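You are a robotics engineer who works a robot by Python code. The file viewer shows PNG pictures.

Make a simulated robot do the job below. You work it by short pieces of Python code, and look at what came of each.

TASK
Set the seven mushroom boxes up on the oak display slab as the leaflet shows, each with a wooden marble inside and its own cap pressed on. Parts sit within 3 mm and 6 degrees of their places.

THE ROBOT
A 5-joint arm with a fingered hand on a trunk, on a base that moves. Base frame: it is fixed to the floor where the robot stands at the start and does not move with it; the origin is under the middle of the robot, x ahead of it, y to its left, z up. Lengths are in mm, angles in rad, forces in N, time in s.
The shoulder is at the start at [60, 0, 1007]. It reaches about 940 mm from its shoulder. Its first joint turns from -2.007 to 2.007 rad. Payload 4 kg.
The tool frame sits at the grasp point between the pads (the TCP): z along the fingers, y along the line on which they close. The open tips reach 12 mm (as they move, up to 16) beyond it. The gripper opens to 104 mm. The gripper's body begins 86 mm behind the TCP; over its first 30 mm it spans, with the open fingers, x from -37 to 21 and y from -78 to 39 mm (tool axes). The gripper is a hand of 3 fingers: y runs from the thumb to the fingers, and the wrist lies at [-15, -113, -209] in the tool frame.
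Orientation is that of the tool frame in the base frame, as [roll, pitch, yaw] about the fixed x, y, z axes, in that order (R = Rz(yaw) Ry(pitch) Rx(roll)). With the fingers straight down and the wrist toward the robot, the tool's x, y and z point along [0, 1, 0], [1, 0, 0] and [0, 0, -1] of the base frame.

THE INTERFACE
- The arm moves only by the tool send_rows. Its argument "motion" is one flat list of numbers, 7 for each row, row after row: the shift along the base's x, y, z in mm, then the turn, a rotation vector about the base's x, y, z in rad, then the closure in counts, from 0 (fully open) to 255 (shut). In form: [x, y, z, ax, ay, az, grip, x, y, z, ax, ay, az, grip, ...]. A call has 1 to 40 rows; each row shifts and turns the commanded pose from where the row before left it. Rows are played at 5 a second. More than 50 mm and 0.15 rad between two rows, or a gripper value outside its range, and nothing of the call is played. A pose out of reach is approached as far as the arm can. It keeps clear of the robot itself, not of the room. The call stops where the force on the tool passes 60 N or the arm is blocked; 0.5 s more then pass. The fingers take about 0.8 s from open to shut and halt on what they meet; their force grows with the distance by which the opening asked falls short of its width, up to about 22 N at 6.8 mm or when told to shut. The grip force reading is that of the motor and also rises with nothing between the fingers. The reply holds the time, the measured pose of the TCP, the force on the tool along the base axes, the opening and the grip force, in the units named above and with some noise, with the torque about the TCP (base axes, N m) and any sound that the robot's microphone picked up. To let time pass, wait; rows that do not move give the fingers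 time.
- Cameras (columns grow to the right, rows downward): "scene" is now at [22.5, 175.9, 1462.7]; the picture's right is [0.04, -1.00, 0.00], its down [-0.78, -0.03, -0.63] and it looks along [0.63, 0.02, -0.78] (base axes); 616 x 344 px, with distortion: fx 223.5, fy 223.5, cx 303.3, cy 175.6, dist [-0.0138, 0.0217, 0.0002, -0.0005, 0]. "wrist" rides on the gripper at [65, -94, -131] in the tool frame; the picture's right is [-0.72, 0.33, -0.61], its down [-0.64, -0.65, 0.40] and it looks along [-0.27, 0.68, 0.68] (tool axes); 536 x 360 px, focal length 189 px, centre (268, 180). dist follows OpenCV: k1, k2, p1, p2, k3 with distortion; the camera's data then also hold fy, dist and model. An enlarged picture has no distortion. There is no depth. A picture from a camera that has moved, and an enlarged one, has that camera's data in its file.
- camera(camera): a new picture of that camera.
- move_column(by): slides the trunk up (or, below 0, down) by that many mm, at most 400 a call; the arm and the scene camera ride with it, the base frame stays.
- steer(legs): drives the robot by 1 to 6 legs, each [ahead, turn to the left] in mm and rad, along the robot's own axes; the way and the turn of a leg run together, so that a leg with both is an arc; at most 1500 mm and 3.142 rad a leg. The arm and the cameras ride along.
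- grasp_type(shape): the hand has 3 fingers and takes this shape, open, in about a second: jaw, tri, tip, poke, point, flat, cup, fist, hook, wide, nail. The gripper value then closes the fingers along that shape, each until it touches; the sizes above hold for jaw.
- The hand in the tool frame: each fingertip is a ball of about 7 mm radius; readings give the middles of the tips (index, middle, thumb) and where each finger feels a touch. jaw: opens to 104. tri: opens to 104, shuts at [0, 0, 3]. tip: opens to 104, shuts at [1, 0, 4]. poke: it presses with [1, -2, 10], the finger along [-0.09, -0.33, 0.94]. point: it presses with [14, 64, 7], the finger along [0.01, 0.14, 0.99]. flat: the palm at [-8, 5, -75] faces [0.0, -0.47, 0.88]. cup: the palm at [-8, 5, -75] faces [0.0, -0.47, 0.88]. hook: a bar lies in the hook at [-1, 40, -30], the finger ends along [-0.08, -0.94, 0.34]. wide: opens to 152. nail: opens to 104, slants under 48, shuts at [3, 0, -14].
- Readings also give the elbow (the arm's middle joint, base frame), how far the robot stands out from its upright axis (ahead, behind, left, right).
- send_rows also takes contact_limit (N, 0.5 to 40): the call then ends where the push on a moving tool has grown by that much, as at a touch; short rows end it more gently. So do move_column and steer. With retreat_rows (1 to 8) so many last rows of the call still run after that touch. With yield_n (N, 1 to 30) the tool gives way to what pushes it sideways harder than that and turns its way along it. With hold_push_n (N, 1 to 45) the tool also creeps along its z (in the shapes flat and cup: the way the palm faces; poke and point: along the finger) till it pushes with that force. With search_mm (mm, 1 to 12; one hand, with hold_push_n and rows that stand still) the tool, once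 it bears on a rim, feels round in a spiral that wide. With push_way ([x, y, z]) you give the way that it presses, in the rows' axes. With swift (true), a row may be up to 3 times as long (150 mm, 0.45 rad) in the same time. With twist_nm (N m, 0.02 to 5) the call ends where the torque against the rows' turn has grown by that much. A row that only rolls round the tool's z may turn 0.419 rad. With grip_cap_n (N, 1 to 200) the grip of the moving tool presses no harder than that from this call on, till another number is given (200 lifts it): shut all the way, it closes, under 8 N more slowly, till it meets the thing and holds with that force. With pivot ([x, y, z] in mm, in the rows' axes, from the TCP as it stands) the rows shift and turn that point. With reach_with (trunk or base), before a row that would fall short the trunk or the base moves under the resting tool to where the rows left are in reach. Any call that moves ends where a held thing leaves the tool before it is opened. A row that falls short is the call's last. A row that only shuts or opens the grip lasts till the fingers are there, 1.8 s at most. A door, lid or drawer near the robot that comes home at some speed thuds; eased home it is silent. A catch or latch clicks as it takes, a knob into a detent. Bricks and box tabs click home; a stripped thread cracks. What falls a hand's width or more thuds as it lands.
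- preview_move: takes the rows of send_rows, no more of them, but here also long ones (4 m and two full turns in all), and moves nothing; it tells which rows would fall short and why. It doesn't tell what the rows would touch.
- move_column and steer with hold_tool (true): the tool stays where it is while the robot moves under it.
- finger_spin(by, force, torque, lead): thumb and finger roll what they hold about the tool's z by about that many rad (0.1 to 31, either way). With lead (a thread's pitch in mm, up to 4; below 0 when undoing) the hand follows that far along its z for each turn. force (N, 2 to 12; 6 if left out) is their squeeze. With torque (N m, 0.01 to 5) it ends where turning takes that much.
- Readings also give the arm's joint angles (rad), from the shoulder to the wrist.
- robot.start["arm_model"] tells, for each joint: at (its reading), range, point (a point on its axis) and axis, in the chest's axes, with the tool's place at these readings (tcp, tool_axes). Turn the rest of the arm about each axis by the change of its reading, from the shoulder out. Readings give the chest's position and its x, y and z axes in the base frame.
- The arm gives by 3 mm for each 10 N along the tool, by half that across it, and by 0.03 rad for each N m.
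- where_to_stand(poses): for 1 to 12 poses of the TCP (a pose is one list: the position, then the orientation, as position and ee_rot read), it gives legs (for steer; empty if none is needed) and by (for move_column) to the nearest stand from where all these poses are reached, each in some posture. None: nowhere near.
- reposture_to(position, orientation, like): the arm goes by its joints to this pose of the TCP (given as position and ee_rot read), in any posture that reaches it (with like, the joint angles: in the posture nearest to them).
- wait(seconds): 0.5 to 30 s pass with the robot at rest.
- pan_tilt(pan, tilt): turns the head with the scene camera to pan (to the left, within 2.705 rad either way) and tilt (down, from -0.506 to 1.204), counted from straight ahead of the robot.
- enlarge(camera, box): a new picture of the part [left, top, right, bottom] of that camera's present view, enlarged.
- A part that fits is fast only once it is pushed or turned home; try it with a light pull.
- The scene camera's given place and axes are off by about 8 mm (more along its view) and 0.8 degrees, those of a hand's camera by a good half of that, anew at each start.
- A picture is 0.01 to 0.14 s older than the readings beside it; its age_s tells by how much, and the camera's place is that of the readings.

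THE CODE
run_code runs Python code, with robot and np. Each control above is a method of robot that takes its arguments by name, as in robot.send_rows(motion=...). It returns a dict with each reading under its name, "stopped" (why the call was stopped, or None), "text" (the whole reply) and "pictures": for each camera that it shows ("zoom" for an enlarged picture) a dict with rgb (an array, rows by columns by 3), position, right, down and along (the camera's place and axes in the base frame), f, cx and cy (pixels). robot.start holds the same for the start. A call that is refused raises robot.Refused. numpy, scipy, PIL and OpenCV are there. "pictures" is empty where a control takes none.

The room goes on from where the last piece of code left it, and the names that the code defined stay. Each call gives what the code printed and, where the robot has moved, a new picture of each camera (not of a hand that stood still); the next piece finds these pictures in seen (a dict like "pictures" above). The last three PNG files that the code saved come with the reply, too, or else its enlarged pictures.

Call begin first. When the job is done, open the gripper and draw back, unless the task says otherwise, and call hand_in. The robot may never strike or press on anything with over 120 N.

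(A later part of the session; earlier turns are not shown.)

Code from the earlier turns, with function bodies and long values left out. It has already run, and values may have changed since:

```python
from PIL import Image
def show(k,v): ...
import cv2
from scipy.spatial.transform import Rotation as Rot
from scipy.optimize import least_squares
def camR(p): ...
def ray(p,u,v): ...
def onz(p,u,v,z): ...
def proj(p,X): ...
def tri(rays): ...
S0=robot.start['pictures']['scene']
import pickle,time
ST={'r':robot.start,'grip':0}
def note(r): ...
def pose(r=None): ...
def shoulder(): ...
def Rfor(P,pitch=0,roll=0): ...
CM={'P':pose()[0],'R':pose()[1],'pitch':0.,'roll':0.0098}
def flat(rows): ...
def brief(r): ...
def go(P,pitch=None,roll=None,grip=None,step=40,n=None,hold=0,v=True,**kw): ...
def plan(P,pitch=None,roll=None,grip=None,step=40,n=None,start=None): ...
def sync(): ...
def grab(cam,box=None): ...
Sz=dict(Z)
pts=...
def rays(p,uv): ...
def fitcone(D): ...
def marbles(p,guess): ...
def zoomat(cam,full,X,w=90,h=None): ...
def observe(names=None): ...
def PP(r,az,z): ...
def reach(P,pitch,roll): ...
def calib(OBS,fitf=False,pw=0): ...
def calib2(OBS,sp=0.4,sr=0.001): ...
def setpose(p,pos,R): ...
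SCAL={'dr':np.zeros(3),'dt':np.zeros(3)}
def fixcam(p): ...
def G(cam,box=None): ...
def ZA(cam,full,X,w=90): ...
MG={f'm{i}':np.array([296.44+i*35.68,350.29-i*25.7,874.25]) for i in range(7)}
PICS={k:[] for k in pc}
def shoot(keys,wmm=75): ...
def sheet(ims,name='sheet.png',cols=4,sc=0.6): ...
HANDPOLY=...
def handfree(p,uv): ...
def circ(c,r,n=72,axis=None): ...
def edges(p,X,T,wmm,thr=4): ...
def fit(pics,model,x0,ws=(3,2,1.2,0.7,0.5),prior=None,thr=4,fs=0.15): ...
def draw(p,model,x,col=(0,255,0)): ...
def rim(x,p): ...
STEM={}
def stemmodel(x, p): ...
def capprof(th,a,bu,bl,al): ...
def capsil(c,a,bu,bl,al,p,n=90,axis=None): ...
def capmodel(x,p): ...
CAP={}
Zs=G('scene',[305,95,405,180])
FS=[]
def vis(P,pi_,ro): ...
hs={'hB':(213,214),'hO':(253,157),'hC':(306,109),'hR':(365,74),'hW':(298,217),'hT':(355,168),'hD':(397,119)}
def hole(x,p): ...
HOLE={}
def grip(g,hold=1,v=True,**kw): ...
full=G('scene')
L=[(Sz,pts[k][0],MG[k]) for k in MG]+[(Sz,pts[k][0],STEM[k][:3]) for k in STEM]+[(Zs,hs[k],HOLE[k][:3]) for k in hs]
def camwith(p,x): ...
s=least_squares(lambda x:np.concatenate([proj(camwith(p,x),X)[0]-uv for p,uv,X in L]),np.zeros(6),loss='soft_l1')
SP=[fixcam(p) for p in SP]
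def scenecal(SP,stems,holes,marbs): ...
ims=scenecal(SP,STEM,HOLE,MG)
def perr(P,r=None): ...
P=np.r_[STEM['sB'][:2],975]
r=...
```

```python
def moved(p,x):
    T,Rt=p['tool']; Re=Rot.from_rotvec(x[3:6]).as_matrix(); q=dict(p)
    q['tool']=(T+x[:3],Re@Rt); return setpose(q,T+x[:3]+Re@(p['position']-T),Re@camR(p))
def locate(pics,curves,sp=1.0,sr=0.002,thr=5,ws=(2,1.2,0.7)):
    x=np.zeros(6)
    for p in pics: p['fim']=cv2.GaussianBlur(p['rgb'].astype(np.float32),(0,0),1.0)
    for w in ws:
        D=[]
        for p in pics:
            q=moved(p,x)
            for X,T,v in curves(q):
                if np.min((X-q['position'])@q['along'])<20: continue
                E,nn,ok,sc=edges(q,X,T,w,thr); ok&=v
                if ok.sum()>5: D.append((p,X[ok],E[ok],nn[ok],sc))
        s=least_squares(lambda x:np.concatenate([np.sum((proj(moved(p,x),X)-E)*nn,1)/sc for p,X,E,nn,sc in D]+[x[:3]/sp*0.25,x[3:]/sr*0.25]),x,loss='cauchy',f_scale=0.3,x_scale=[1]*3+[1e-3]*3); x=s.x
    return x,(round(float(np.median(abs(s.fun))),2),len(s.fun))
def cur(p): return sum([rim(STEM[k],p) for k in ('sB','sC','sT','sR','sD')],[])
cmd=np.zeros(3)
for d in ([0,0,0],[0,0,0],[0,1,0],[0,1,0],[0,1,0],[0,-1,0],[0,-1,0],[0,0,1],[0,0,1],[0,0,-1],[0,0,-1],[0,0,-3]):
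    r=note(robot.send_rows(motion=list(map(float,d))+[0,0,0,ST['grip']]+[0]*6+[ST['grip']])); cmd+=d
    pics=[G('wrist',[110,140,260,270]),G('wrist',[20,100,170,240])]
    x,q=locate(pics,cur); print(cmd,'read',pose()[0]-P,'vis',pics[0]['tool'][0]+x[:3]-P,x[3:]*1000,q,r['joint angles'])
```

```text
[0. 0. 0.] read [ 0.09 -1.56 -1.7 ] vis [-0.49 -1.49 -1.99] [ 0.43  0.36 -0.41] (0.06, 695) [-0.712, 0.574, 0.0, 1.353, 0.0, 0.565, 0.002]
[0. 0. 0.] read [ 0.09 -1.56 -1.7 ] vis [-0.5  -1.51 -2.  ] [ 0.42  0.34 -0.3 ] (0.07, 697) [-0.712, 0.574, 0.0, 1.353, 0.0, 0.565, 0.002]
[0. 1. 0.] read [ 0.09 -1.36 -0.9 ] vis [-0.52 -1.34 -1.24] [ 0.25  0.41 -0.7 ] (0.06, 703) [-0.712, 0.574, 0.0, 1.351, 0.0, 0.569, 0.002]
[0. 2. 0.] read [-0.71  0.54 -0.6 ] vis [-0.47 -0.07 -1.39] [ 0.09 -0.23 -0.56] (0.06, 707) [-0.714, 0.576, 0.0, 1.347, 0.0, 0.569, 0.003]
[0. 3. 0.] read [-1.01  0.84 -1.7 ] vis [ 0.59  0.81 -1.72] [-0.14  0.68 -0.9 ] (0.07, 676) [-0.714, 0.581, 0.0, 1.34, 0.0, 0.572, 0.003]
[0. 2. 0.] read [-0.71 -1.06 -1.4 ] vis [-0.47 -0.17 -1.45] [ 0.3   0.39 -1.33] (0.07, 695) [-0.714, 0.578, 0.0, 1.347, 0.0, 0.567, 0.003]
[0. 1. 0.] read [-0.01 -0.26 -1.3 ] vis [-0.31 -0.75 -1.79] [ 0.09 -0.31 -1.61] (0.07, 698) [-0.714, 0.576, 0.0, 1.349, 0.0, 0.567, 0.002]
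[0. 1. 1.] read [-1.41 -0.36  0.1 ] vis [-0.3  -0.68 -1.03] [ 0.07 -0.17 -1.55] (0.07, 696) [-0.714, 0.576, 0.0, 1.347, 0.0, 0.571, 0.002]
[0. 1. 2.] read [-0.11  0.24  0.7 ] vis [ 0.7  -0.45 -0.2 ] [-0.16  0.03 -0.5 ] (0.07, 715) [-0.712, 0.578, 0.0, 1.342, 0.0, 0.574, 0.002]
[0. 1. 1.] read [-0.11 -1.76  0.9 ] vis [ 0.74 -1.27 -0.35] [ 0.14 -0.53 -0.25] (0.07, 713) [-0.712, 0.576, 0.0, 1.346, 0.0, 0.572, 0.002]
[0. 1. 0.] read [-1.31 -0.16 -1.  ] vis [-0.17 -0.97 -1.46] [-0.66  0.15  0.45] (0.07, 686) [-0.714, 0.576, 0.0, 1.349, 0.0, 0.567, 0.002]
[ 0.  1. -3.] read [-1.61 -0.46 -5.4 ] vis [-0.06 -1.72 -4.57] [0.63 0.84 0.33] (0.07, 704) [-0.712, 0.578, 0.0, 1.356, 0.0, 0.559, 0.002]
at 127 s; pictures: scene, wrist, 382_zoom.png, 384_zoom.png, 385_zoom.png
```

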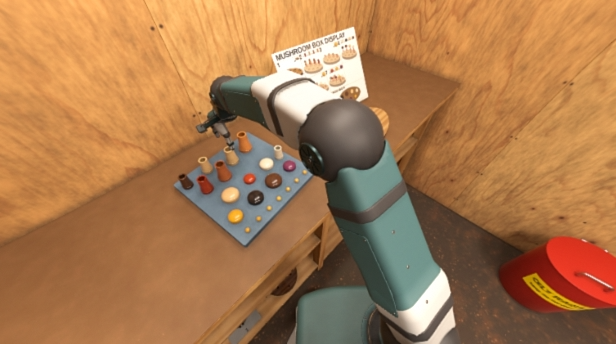

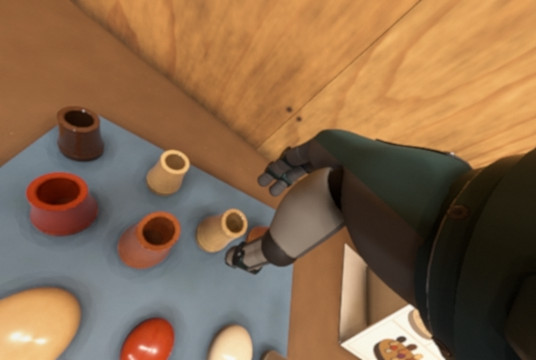

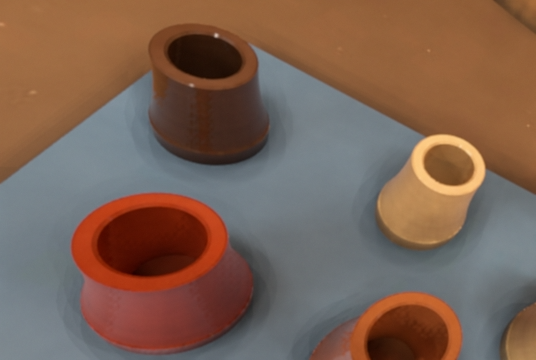

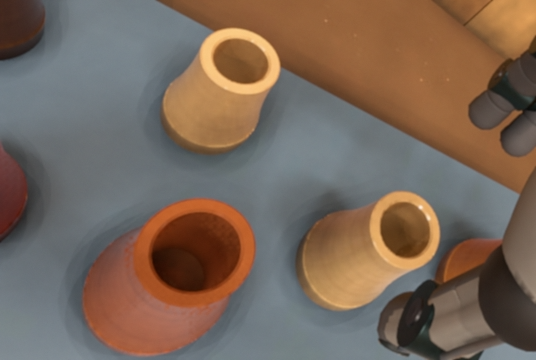

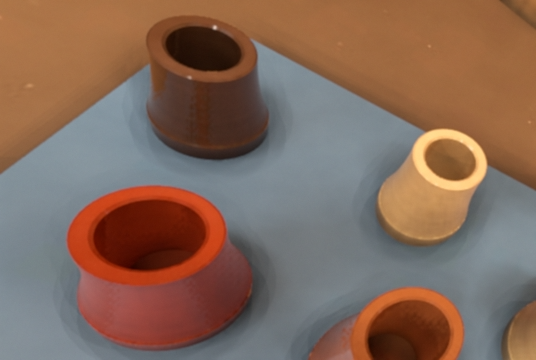

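```python
CM['P']=P+np.array([-0.1,-1.1,-4.5]); CM['R']=Rot.from_rotvec(0.7*Rot.from_matrix(pose()[1]@CM['R'].T).as_rotvec()).as_matrix()@CM['R']
def adapt(gp=0.3,gr=0.3,meas=None):
    Pm,Rm=meas if meas is not None else G('wrist')['tool']
    e=Pm-CM['P']; a=Rot.from_matrix(Rm@CM['R'].T).as_rotvec()
    CM['P']=CM['P']+gp*e; CM['R']=Rot.from_rotvec(gr*a).as_matrix()@CM['R']; return e,a*1000
def g4(op): return float(np.clip(255*(1-op/104),0,255))
def tcpfor(c,z,off=(0,0.85,0),pitch=0,roll=0):
    P=np.r_[c[:2],z]
    for i in range(3): P=np.r_[c[:2],z]-Rfor(P,pitch,roll)@np.array(off)*[1,1,0]
    return P
k='sB'; S=STEM[k]
go(tcpfor(S,S[2]+25),grip=g4(52),hold=2); print(adapt())
go(tcpfor(S,S[2]+15),hold=2); print(adapt())
r=go(tcpfor(S,S[2]-10),step=8,hold=1,contact_limit=4)
z=G('wrist',[180,140,340,280]); x,q=locate([z,G('wrist',[60,90,260,240])],lambda p:sum([rim(STEM[k],p) for k in ('sB','sC','sT')],[])); print('vis err',z['tool'][0]+x[:3]-CM['P'],q,r['fingertips'])
Image.fromarray(draw(moved(z,x),rim,S)).save('a.png')
```

```text
t=128.0 P=[561.0, 453.2, 952.0] rot=[3.141, 0.002, 2.285] F=[0.2, 0.4, -1.1] open=44.4 gf=0.0 stop=None  err [-0.26 -0.9  -2.17] [-1.12 -1.76 -0.2 ]
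(array([ 0.07, -0.85, -1.94]), array([-1.03, -1.38, -0.11]))
t=128.8 P=[562.2, 453.5, 945.2] rot=[3.141, 0.002, 2.285] F=[-0.1, -0.6, -0.4] open=51.1 gf=0.0 stop=None  err [ 0.94 -0.6   1.03] [-1.12 -1.76 -0.2 ]
(array([ 0.59, -0.2 ,  1.27]), array([-1.53, -0.71,  0.38]))
t=130.2 P=[561.0, 454.1, 921.1] rot=[3.141, 0.002, 2.285] F=[0.1, 0.3, 0.4] open=51.1 gf=0.0 stop=None  err [-0.26 -0.    1.93] [-1.12 -1.76 -0.2 ]
vis err [-0.06  0.34  1.02] (0.05, 487) [[8.0, 33.1, 3.0], [-8.9, 33.1, 2.0], [-0.3, -33.7, 3.2]]
at 130 s; pictures: scene, wrist, a.png
```

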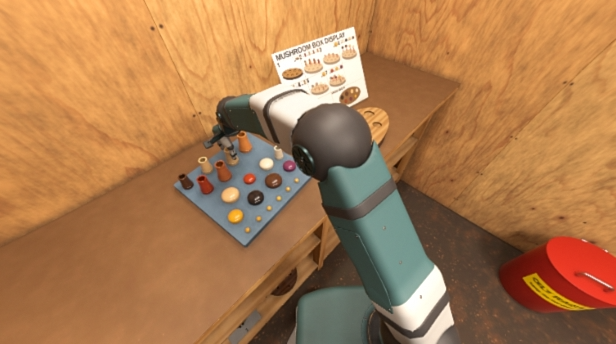

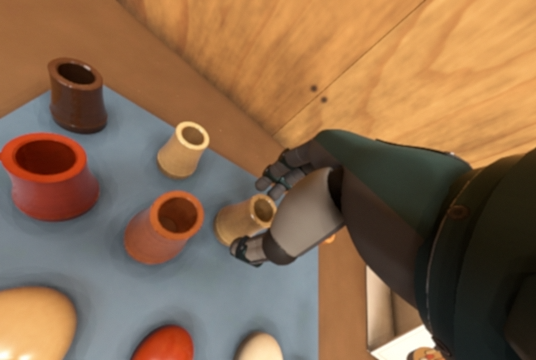

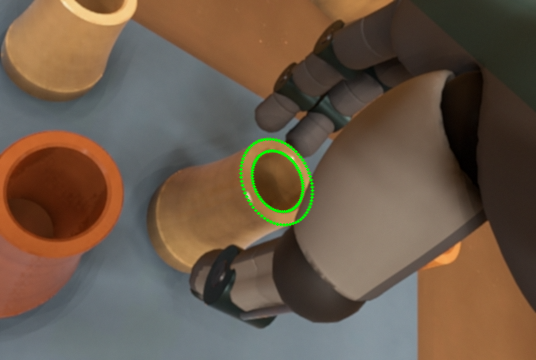

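```python
r=grip(255,2,grip_cap_n=12); print(r['text'])
a=G('wrist',[200,160,307,280])
r=go(CM['P']+[0,0,20],step=8,hold=1); b=G('wrist',[200,160,307,280]); print(r['fingertips'])
sheet([a['rgb'],b['rgb']],cols=2,sc=1.5)
```

```text
255 open 23.6 gf 7.8 [[8.8, 18.0, 3.9], [-9.3, 18.3, 3.8], [-0.3, -22.1, 2.5]] None [-0.1, 0.1, -0.2]
t: 131.9
position: [560.9, 454.0, 921.5]
ee_rot: [3.141, 0.002, 2.285]
wrist_force: [-0.1, 0.1, -0.2]
mean force: [0.03, 0.22, 0.12]
wrist_torque: [0.0, -0.02, -0.01]
opening: 23.6
grip_force: 7.8
shape: tri
fingertips: [[8.8, 18.0, 3.9], [-9.3, 18.3, 3.8], [-0.3, -22.1, 2.5]]
touch: [[7.8, 13.0, 5.3], [-6.0, 12.5, 3.8], [0.2, -16.0, 3.0]]
joint angles: [-0.714, 0.63, 0.0, 1.415, 0.0, 0.45, -0.002]
elbow: [234.6, 152.3, 1258.2]
joints allow a turn about the tool's z of: [0.0, 0.0]
trunk travel left (down, up): [-520.0, 470.0]
robot x, y, heading: [0.0, -0.8, -0.002]
stands out: [614.0, 286.0, 498.0, 326.0]
chest position: [-0.5, -0.0, 1007.2]
chest axes: [[1.0, 0.0, 0.0], [0.0, 1.0, -0.0002], [0.0, 0.0002, 1.0]]
head pan, tilt: [0.037, 0.892]
t=133.0 P=[560.6, 453.8, 941.9] rot=[3.141, 0.002, 2.285] F=[-0.7, -0.5, -0.2] open=24.2 gf=8.1 stop=None  err [-0.66 -0.3   2.73] [-1.12 -1.76 -0.2 ]
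[[8.8, 18.0, 3.9], [-8.3, 17.3, 3.2], [-0.3, -22.1, 2.5]]
at 133 s; pictures: scene, wrist, sheet.png
```

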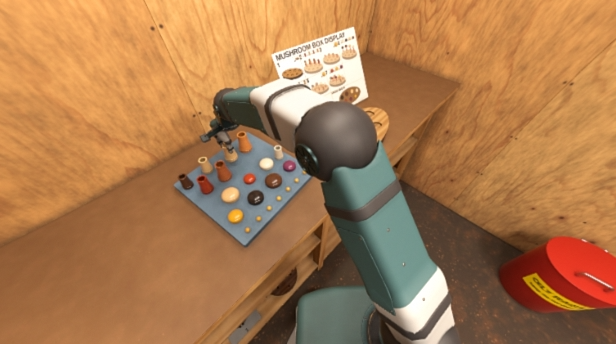

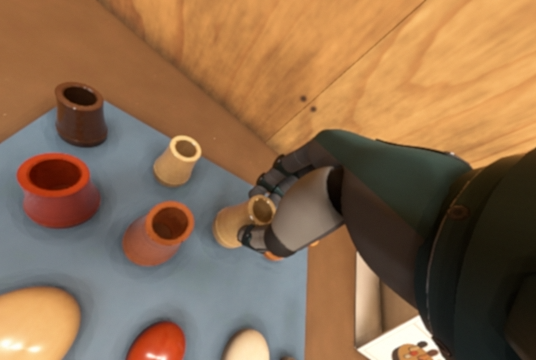

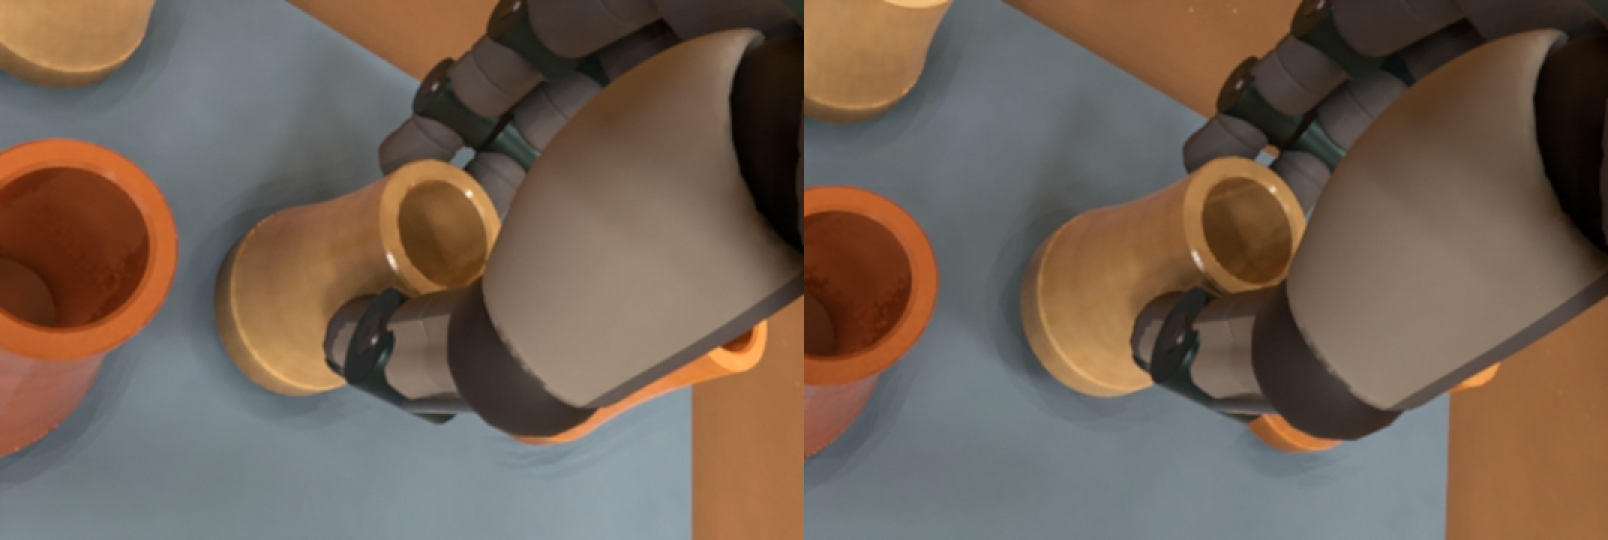

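```python
HANDOPEN=HANDPOLY.copy()
THUMB=np.array([[232,232],[246,221],[268,220],[272,204],[284,184],[305,168],[322,126],[360,130],[410,143],[470,152],[536,145],[536,360],[425,360],[410,305],[365,270],[342,228],[310,252],[285,262],[255,262],[232,248]],np.float32)
HANDPOLY=THUMB
SZ={k:i for i,k in enumerate('WDTRBCO')}
def sdim(k):
    i=SZ[k[1]]; return dict(h=46+4*i,ro=12.7+0.6*i,ri=8.4+0.6*i,rb=15+1.5*i)
def axes(tx,ty): return Rot.from_rotvec([tx,ty,0]).as_matrix()
FOOT={'dz':0.6,'dr':0.0}
def heldstem(k):
    d=sdim(k)
    def m(x,p):   # x: top centre (3), tilt (2)
        A=axes(x[3],x[4]); out=[]
        for r in (d['ro'],d['ri']):
            X,T,U=circ(x[:3],r,axis=A); out.append((X,T,np.ones(len(X),bool)))
        X,T,U=circ(x[:3]-A[:,2]*(d['h']-FOOT['dz']),d['rb']+FOOT['dr'],n=120,axis=A); v=p['position']-X; v[:,2]=0; v/=np.linalg.norm(v,axis=1)[:,None]
        out.append((X,T,np.sum(U*v,1)>0.25)); return out
    return m
def inhand(k,x0,p=None):
    p=p or G('wrist',[200,160,307,280]); m=heldstem(k)
    x,q=fit([p],m,x0,ws=(2.5,1.5,1,0.7,0.5),thr=3,prior=lambda x:np.r_[(x[2]-x0[2])*1.0,x[3:]*5])
    T,Rt=p['tool']; foot=x[:3]-axes(x[3],x[4])[:,2]*sdim(k)['h']
    return x,q,Rt.T@(x[:3]-T),Rt.T@(foot-T),draw(p,m,x)
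ims=[]
for p,dz in ((z,0),(a,0),(b,20)):
    x,q,top,foot,im=inhand('sB',np.r_[S[:2],S[2]+dz,0,0],p); print(x*[1,1,1,57.3,57.3],q,top,foot); ims.append(im)
sheet(ims,cols=3,sc=1)
```

```text
[561.74 454.82 929.16   0.06  -0.09] (0.05, 111) [-0.3   0.96 -8.56] [-0.22  1.06 53.44]
[560.32 453.69 929.18   0.08  -0.09] (0.05, 104) [-0.22 -0.74 -8.2 ] [-0.12 -0.65 53.8 ]
[560.13 453.98 950.53  -1.18  -0.56] (0.05, 108) [ 0.17 -0.23 -8.49] [-1.08 -0.65 53.49]
at 133 s; pictures: sheet.png
```

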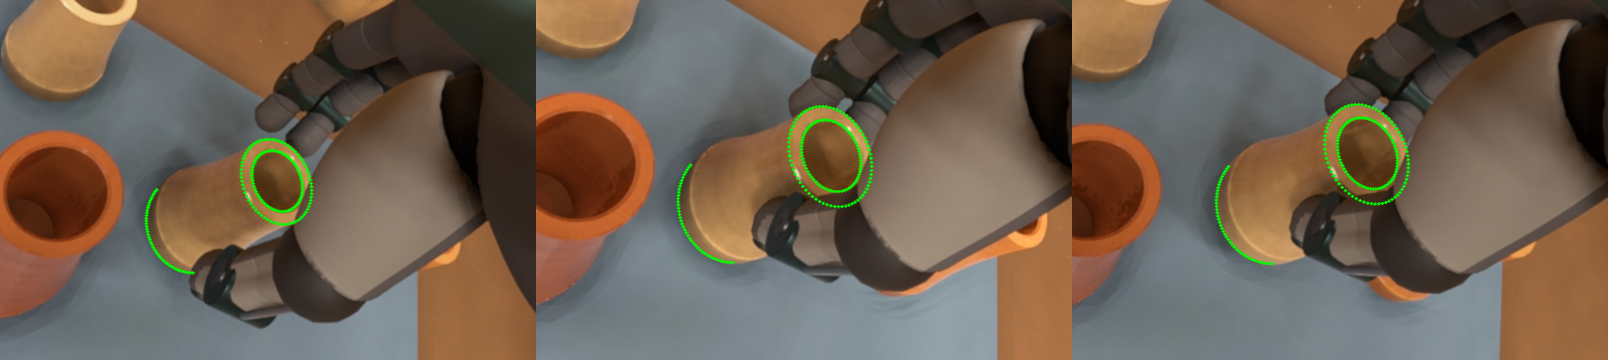

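```python
Sc=fixcam(dict(S0,cam='scene'))
print('BL',tri([ray(Sc,298,133),ray(FS[3],114,72),ray(FS[2],18,78)]),'BR',tri([ray(Sc,369.5,97),ray(FS[2],271,126),ray(FS[4],208,83)]))
print('TL',tri([ray(Sc,271.5,53.5),ray(FS[0],337,7)]),'TR',tri([ray(Sc,354.5,26.5),ray(FS[0],425,123),ray(FS[5],483,107)]))
ZS=895.0
def carry(c,z,off,zt=1015,step=30):
    if CM['P'][2]<zt-1: go(np.r_[CM['P'][:2],zt],step=20,v=False)
    r=go(tcpfor(c,zt,off),step=step,hold=1,v=False)
    r=go(tcpfor(c,z,off),step=15,hold=2); return r
H=HOLE['hB']
carry(H,ZS+foot[2]+12,foot); print(adapt())
go(tcpfor(H,ZS+foot[2]+5,foot),hold=2)
def holecur(keys):
    def c(p): return sum([hole(HOLE[k],p) for k in keys],[])
    return c
p=G('wrist',[180,170,307,290]); T,Rt=p['tool']
x,q,top,foot,im=inhand('sB',np.r_[T+Rt@top,0,0],p); print(x*[1,1,1,57.3,57.3],q,top,foot,'foot-hole',T+Rt@foot-H[:3])
p['rgb0']=p['rgb']; im=draw(dict(p,rgb=im),hole,H,(0,0,255)); sheet([im,ZA('scene',G('scene'),H[:3]+[0,0,20],80)['rgb']],cols=2,sc=1.4)
```

```text
BL (array([738.7 , 227.26, 850.04]), [2.4, 1.0, 1.6]) BR (array([985.86, -95.84, 870.09]), [4.3, 4.0, 0.4])
TL (array([ 857.87,  318.83, 1115.09]), [0.1, 0.1]) TR (array([1124.42,   -1.59, 1115.52]), [4.0, 2.8, 1.2])
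t=139.0 P=[612.3, 100.5, 962.5] rot=[3.137, 0.002, 1.729] F=[-0.4, -0.2, -0.1] open=22.7 gf=11.9 stop=None  err [1.11 0.14 2.01] [-1.26 -4.85  4.06]
(array([1.  , 0.67, 2.27]), array([-0.91, -4.18,  2.99]))
t=139.7 P=[611.3, 101.1, 955.2] rot=[3.139, 0.002, 1.729] F=[0.5, -0.1, -0.4] open=22.7 gf=12.5 stop=None  err [0.11 0.74 1.71] [-1.57 -2.87  4.06]
[611.34 101.04 963.46  -0.97   0.73] (0.05, 103) [-0.21  0.18 -8.  ] [-1.02 -0.91 53.98] foot-hole [-0.17  0.8   7.02]
at 140 s; pictures: scene, wrist, sheet.png
```

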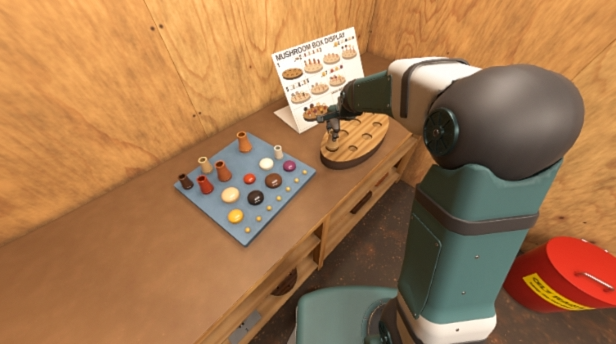

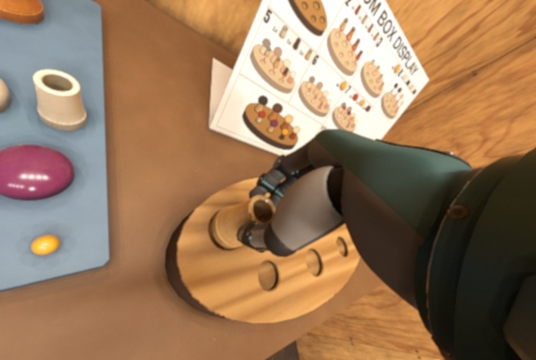

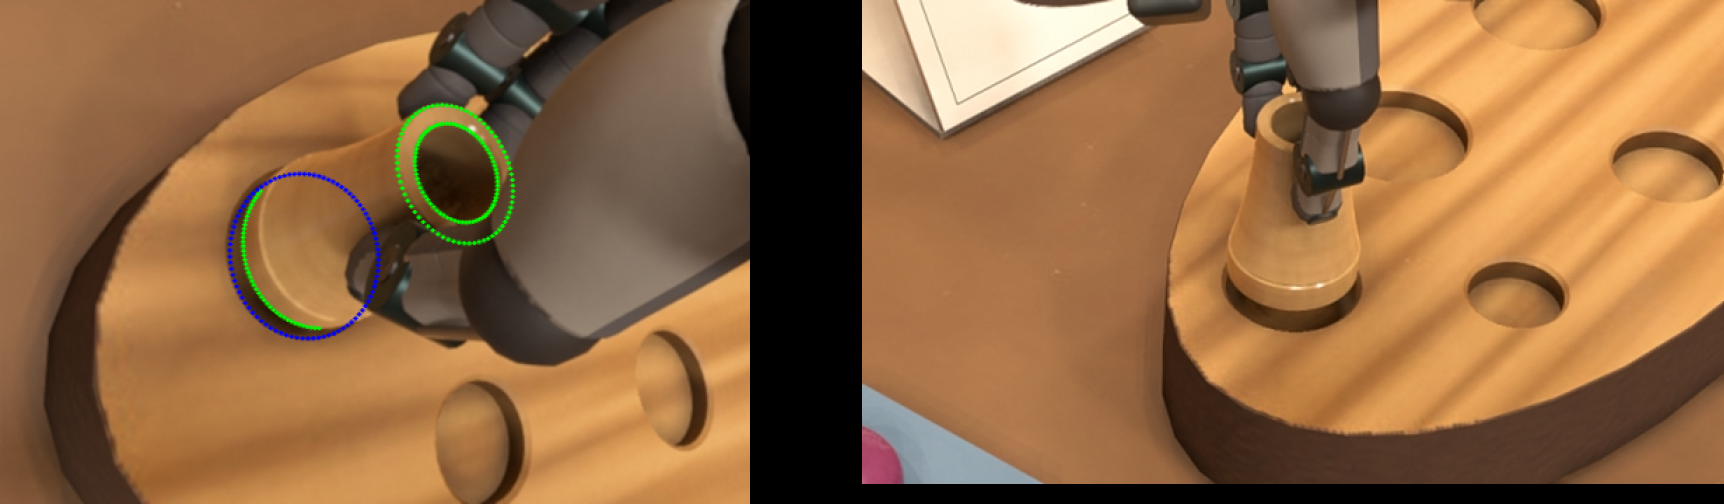

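```python
def down(dz,lim=4,step=2.0,dxy=(0,0),**kw):
    P0=CM['P'].copy()
    r=go(P0+[dxy[0],dxy[1],0],n=1,v=False) if np.any(dxy) else None
    c=dict(CM); r=go(CM['P']+[0,0,-dz],step=step,contact_limit=lim,**kw)
    if r['stopped']:
        CM['P']=np.r_[c['P'][:2],r['position'][2]]; CM['R']=c['R']
    return r
r=down(20,dxy=(0.1,-0.7)); print(r['text'])
r=note(robot.wait(seconds=0.6)); print(r['position'],r['wrist_force'],r['fingertips'])
p=G('wrist',[180,170,307,290]); T,Rt=p['tool']
x,q,top,foot,im=inhand('sB',np.r_[T+Rt@top,0,0],p); print(x*[1,1,1,57.3,57.3],q,top,foot,'foot-hole',T+Rt@foot-H[:3])
sheet([im,ZA('scene',G('scene'),H[:3]+[0,0,20],80)['rgb']],cols=2,sc=1.4)
```

```text
t=142.2 P=[611.0, 100.2, 945.4] rot=[3.136, 0.003, 1.728] F=[1.4, 0.5, 0.4] open=22.6 gf=11.8 stop=stopped in row 7: the force on the tool changed by as much as was asked; the commanded pose now lies on the row's line, as far along as the tool got  err [-0.29  0.54 11.91] [-2.1  -5.99  4.33]
t: 142.2
position: [611.0, 100.2, 945.4]
ee_rot: [3.136, 0.003, 1.728]
wrist_force: [1.4, 0.5, 0.4]
wrist_torque: [-0.01, -0.02, -0.01]
opening: 22.6
grip_force: 11.8
shape: tri
fingertips: [[8.8, 18.0, 3.9], [-8.5, 17.6, 3.5], [-1.1, -20.9, 2.8]]
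touch: [[8.3, 12.4, 5.1], [-5.4, 12.2, 4.1], [-0.5, -15.8, 3.1]]
joint angles: [-0.152, 0.284, 0.0, 1.881, 0.0, 0.326, -0.005]
elbow: [191.9, 19.1, 1322.1]
joints allow a turn about the tool's z of: [0.0, 0.0]
trunk travel left (down, up): [-520.0, 470.0]
robot x, y, heading: [0.0, -0.8, -0.002]
stands out: [670.0, 286.0, 326.0, 326.0]
chest position: [-0.5, -0.1, 1007.2]
chest axes: [[1.0, 0.0, 0.0], [0.0, 1.0, -0.0001], [0.0, 0.0001, 1.0]]
head pan, tilt: [0.037, 0.892]
stopped in row 7: the force on the tool changed by as much as was asked; the commanded pose now lies on the row's line, as far along as the tool got
[609.3, 100.3, 945.6] [1.0, 0.9, 1.2] [[8.8, 18.0, 3.9], [-8.5, 17.6, 3.5], [1.2, -21.2, 3.3]]
[609.69 101.24 953.44  -0.99  -0.17] (0.06, 86) [ 0.92  0.09 -8.02] [ 0.   -0.21 53.97] foot-hole [-0.85  0.98 -3.  ]
at 143 s; pictures: scene, wrist, sheet.png
```

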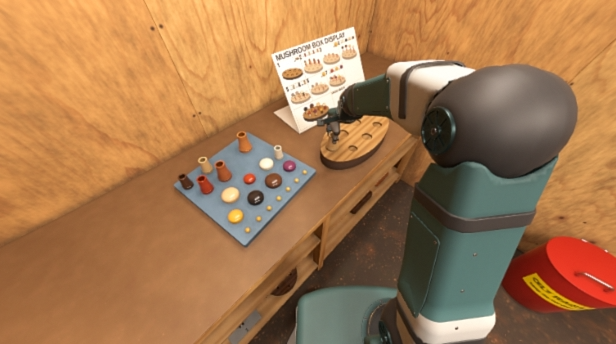

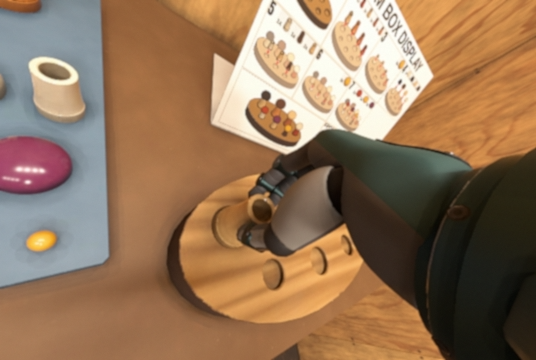

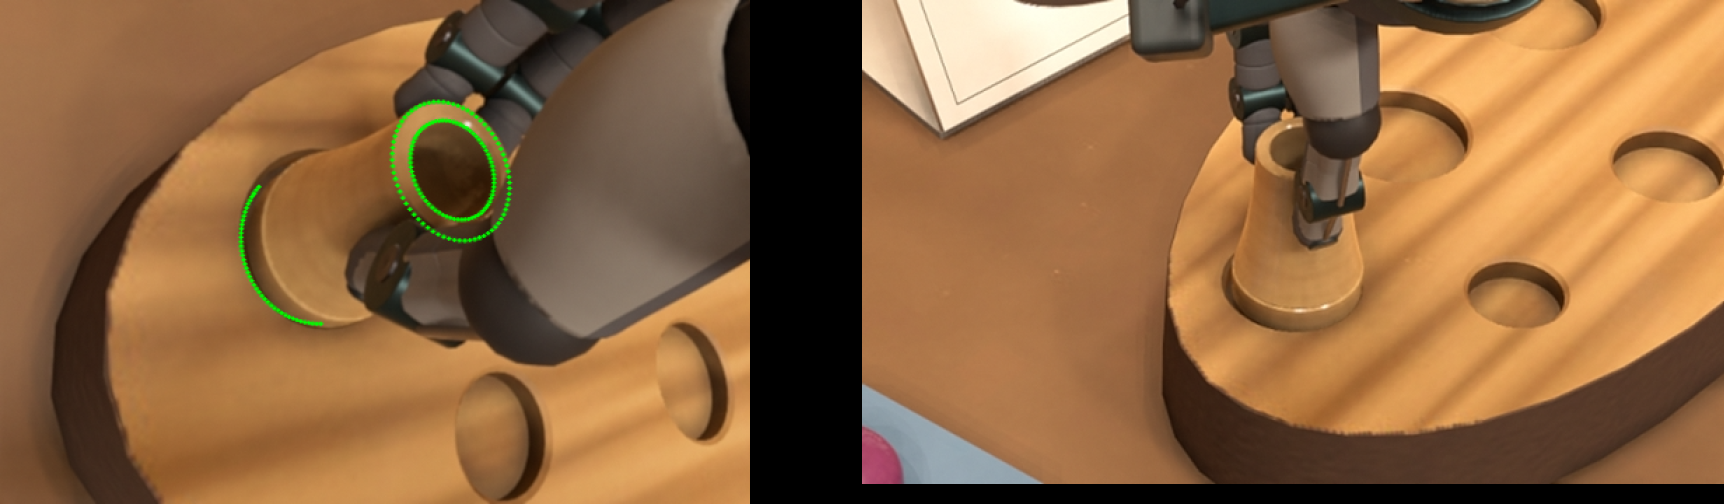

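```python
for k in ('hC','hT','hR','hO','hW','hD'):
    H_=HOLE[k]
    def fl(x,p):
        X,T,U=circ([H_[0],H_[1],x[0]],H_[3],n=120); v=p['position']-X; v[:,2]=0; v/=np.linalg.norm(v,axis=1)[:,None]
        return [(X,T,np.sum(U*v,1)<-0.6)]
    print(k,H_[2],fit(PICS[k],fl,[H_[2]-6],ws=(1.5,1,0.7),thr=4))
z=ZA('scene',G('scene'),H[:3]+[0,0,10],50)
im=draw(z,hole,H,(0,0,255)); sheet([z['rgb'],im],cols=2,sc=1.3)
r=note(robot.wait(seconds=1.5)); print(r['wrist_force'],r['wrist_torque'])
```

```text
hC 894.0590880225662 (array([886.76]), (0.1, 149))
hT 893.7883932877028 (array([886.53]), (0.07, 136))
hR 893.553984121434 (array([886.31]), (0.06, 111))
hO 895.222333951352 (array([887.71]), (0.14, 87))
hW 893.4814931913419 (array([886.25]), (0.11, 109))
hD 893.5849723365304 (array([886.43]), (0.05, 95))
[1.4, 0.2, 1.0] [0.01, -0.01, -0.01]
at 144 s; pictures: scene, wrist, sheet.png
```

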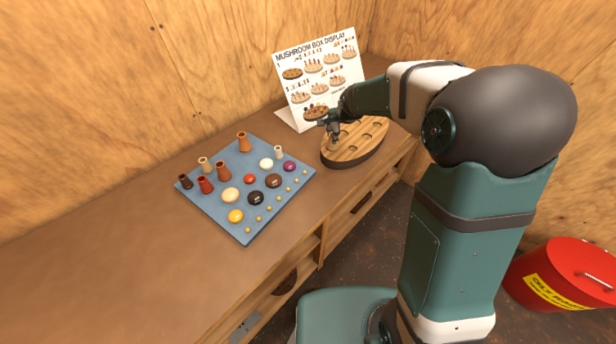

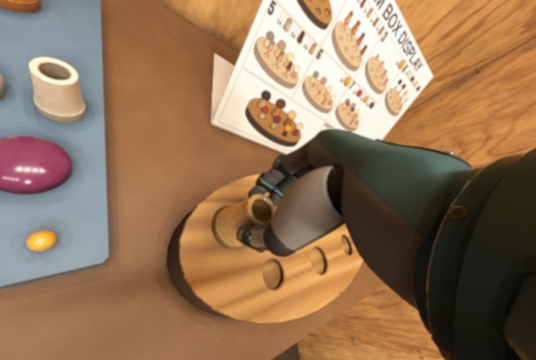

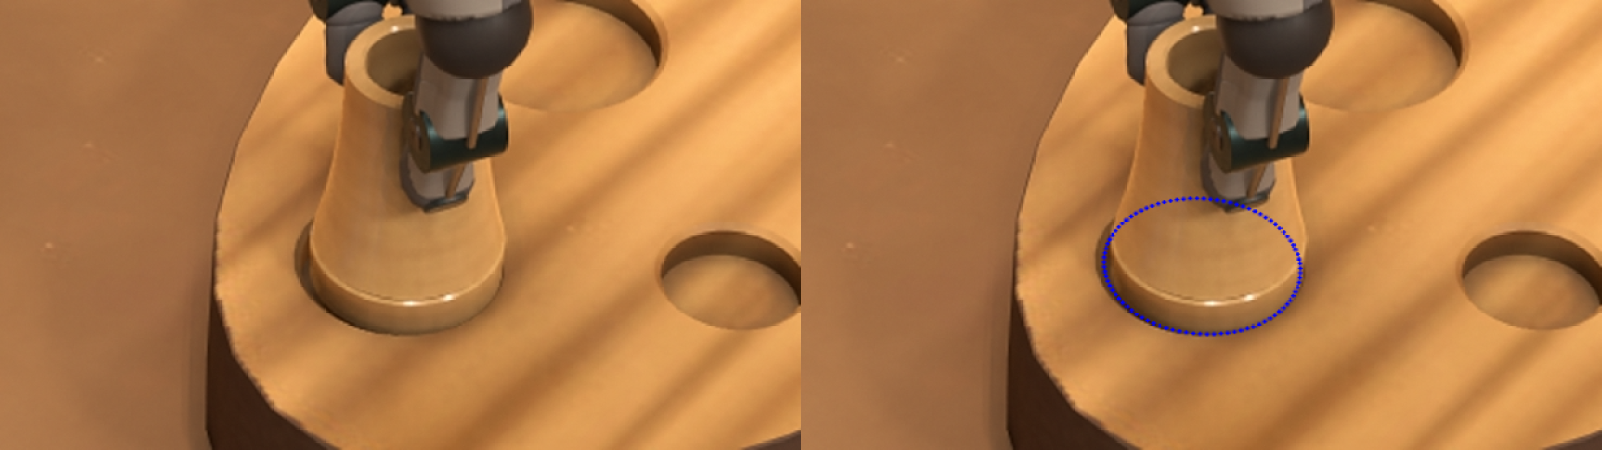

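```python
def sock(k):
    rb=sdim('s'+k[1])['rb']
    def m(x,p,g=None):
        g=SG if g is None else g
        X,T,U=circ([x[0],x[1],g[0]],rb+g[1],n=90); v=p['position']-X; el=v[:,2]/np.linalg.norm(v[:,:2],axis=1); v[:,2]=0; v/=np.linalg.norm(v,axis=1)[:,None]; c=np.sum(U*v,1)
        o=[(X,T,c<0.3)]
        X,T,U=circ([x[0],x[1],g[2]],rb+g[1],n=90); o.append((X,T,c<-0.5))
        X,T,U=circ([x[0],x[1],g[3]],rb+g[4],n=90); o.append((X,T,c*0==0))
        return o
    return m
SG=np.array([893.6,1.1,886.5,895.0,2.5])
HANDPOLY=HANDOPEN
SPc=[fixcam(p) for p in SP[3:]]
ims=[]
for k in HOLE:
    m=sock(k); out=[]
    for pics in (PICS[k],SPc,PICS[k]+SPc):
        x,q=fit(pics,m,HOLE[k][:2],ws=(1.0,0.8,0.6,0.5),thr=2.0); out.append((x,q))
    x2,q2=fit(PICS[k],lambda x,p:m(x,p,x[2:]),np.r_[x,SG],ws=(0.6,0.5),thr=2.0)
    print(k,HOLE[k][:2],out,x2[2:]); HOLE[k][:2]=x
    if k in('hB','hO'): ims+=[draw(p,m,x) for p in PICS[k][:3]]
HANDPOLY=THUMB
sheet(ims,cols=3,sc=1)
```

```text
hB [610.72  99.19] [(array([610.79,  99.41]), (0.12, 253)), (array([611.04,  99.84]), (0.12, 208)), (array([610.9 ,  99.67]), (0.13, 445))] [894.84   0.84 887.68 896.55   2.3 ]
hO [686.72  58.34] [(array([687.83,  58.21]), (0.12, 300)), (array([687.87,  58.45]), (0.09, 184)), (array([687.89,  58.33]), (0.11, 468))] [894.38   0.99 887.1  896.2    2.3 ]
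hC [759.1    0.73] [(array([759.57,   0.78]), (0.13, 424)), (array([759.58,   0.94]), (0.12, 199)), (array([759.57,   0.78]), (0.13, 622))] [893.75   0.93 886.47 895.44   2.38]
hR [816.75 -65.46] [(array([816.61, -65.47]), (0.13, 395)), (array([816.53, -65.42]), (0.13, 104)), (array([816.57, -65.45]), (0.13, 502))] [893.5    0.93 886.27 895.14   2.39]
hW [607.12  25.65] [(array([607.66,  25.61]), (0.12, 263)), (array([607.71,  25.52]), (0.1, 192)), (array([607.68,  25.51]), (0.11, 463))] [894.46   0.99 887.31 896.19   2.38]
hT [672.07 -34.32] [(array([672.44, -34.26]), (0.11, 426)), (array([672.4 , -34.28]), (0.1, 192)), (array([672.43, -34.26]), (0.11, 625))] [893.69   0.94 886.45 895.37   2.39]
hD [744.71 -84.63] [(array([744.7, -84.7]), (0.12, 322)), (array([744.56, -84.67]), (0.12, 184)), (array([744.64, -84.69]), (0.11, 526))] [893.63   0.94 886.41 895.31   2.39]
at 144 s; pictures: sheet.png
```

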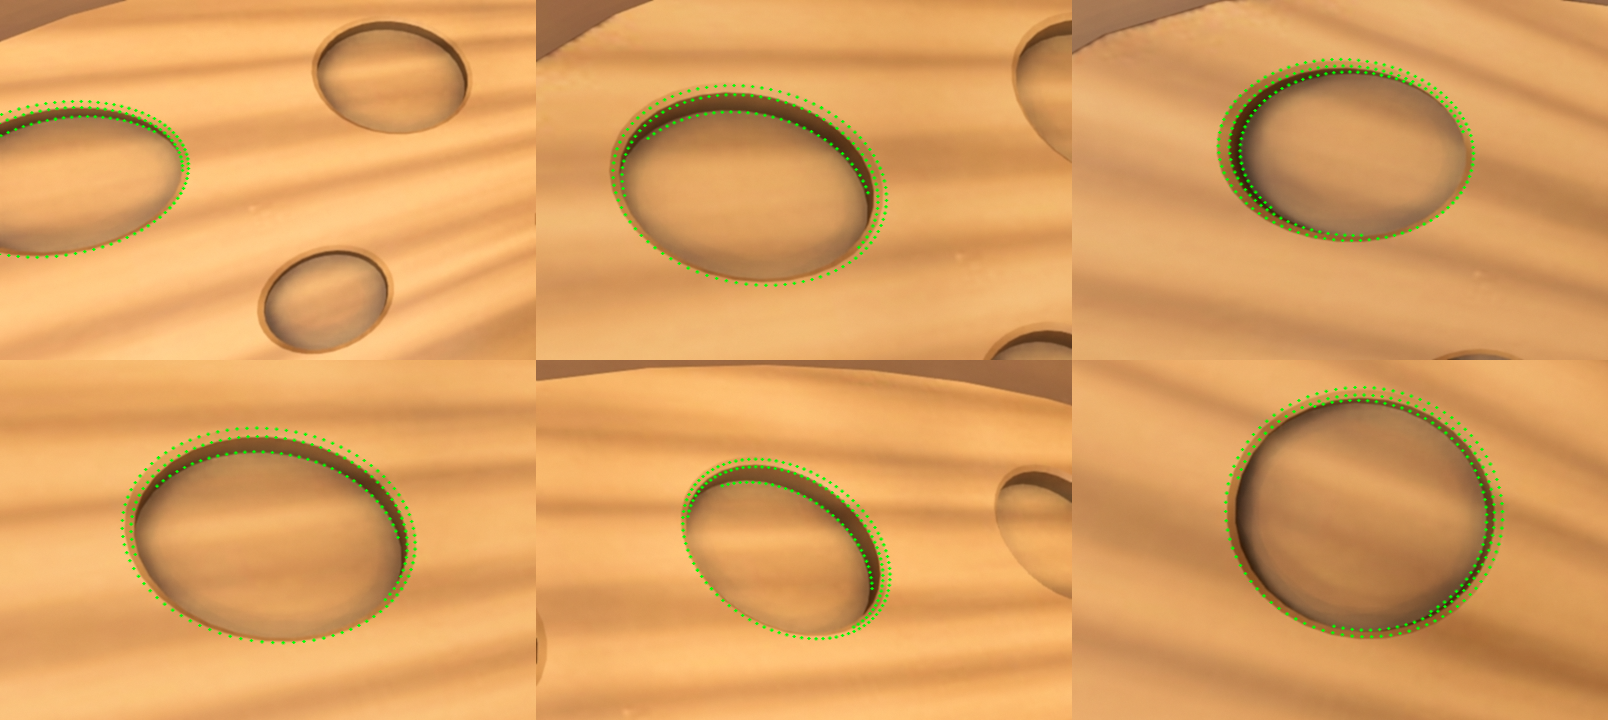

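```python
SG=np.array([894.0,0.95,886.8,895.7,2.38]); ZS=895.7; ZF=886.8
r=down(9,dxy=(0.9,0.5),step=1.5,lim=4)
r=note(robot.wait(seconds=0.6)); print(r['position'],r['wrist_force'],r['fingertips'])
p=G('wrist',[180,170,307,290]); T,Rt=p['tool']
x,q,top,foot,im=inhand('sB',np.r_[T+Rt@top,0,0],p); print(x*[1,1,1,57.3,57.3],q,top,foot,'foot-hole',T+Rt@foot-np.r_[H[:2],ZF])
sheet([im,ZA('scene',G('scene'),H[:3]+[0,0,20],60)['rgb']],cols=2,sc=1.4)
```

```text
t=147.2 P=[612.3, 101.2, 938.2] rot=[3.136, 0.002, 1.726] F=[-0.4, -0.6, 1.6] open=22.4 gf=12.0 stop=stopped in row 6: the force on the tool changed by as much as was asked; the commanded pose now lies on the row's line, as far along as the tool got  err [0.11 1.04 1.8 ] [-1.12 -5.83  1.69]
[612.3, 101.1, 938.2] [0.8, 0.5, 0.9] [[8.7, 18.0, 3.7], [-8.7, 17.4, 3.9], [-0.2, -20.4, 2.6]]
[613.89 100.59 943.76  -1.27  -0.84] (0.07, 90) [-1.06  1.66 -5.78] [-2.43  2.05 56.21] foot-hole [ 3.9  -0.45 -5.02]
at 148 s; pictures: scene, wrist, sheet.png
```

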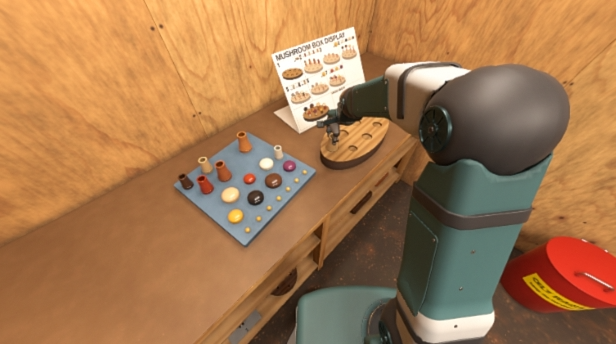

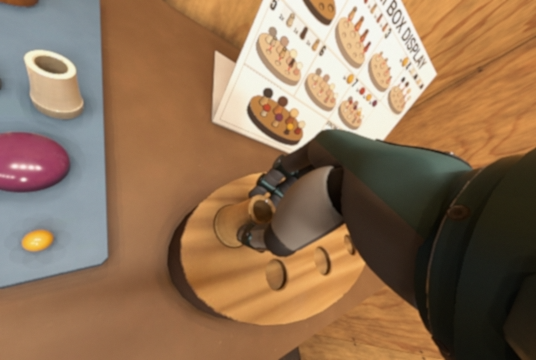

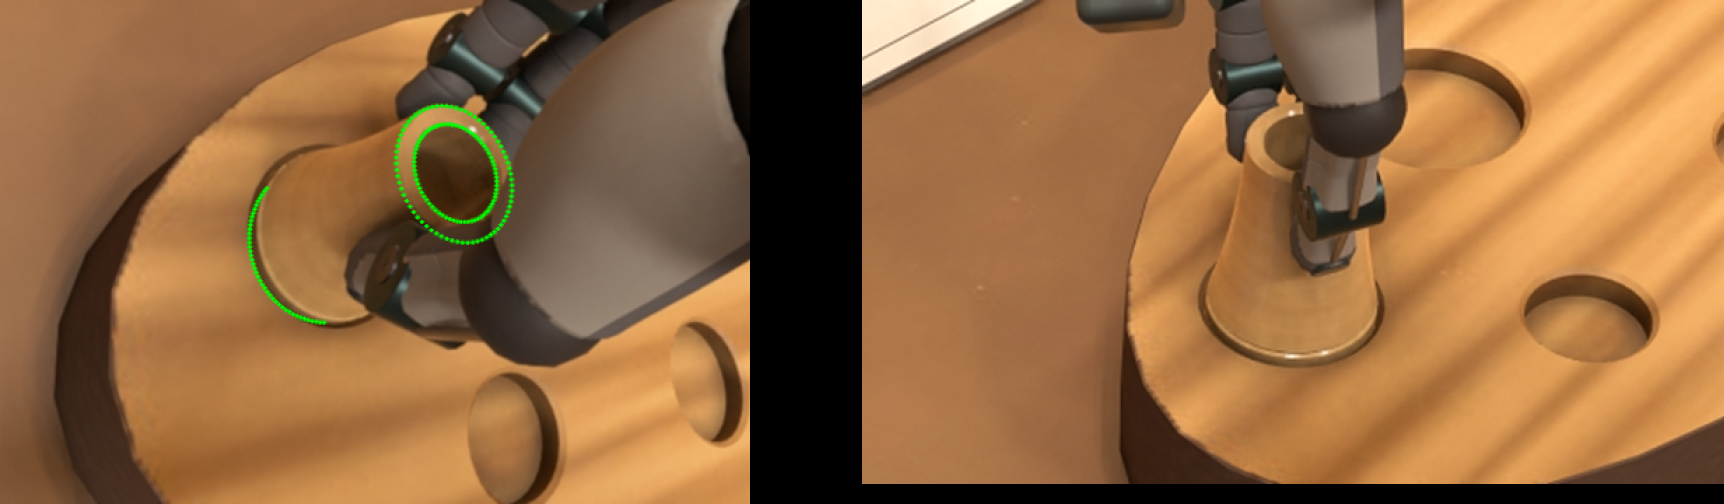

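```python
def release(op,up=40):
    grip(g4(op),2)
    go(CM['P']+[0,0,up],step=10,hold=2)
release(48,45); print(adapt())
def measure_stem(k,c,zt,pics):
    d=sdim(k)
    m=lambda x,p: rim(np.r_[x[:3],d['ro'],d['ri']],p)
    x,q=fit(pics,m,np.r_[c[:2],zt],ws=(2,1.2,0.8,0.5),thr=3); return x,q,[draw(p,m,x) for p in pics]
c=np.r_[H[:2],ZF+62]
pics=[ZA('wrist',G('wrist'),c,90),ZA('scene',G('scene'),c,90)]
x,q,ims=measure_stem('sB',c,c[2],pics); print(x,q,x-c); sheet(ims,cols=2,sc=1.3)
```

```text
137.3076923076923 open 46.7 gf 0.2 [[8.8, 31.6, 5.1], [-9.1, 31.4, 4.2], [0.1, -32.6, 2.8]] None [0.1, -0.3, -0.5]
t=150.7 P=[611.2, 100.4, 982.9] rot=[3.136, 0.002, 1.728] F=[-0.7, -0.1, 0.3] open=46.7 gf=0.2 stop=None  err [-0.99  0.24 -0.3 ] [-1.11 -5.83  3.69]
(array([-0.88, -0.04,  0.02]), array([-1.18, -4.16,  2.64]))
[608.98  99.77 949.29] (0.06, 156) [-1.92  0.11  0.49]
at 151 s; pictures: scene, wrist, sheet.png
```

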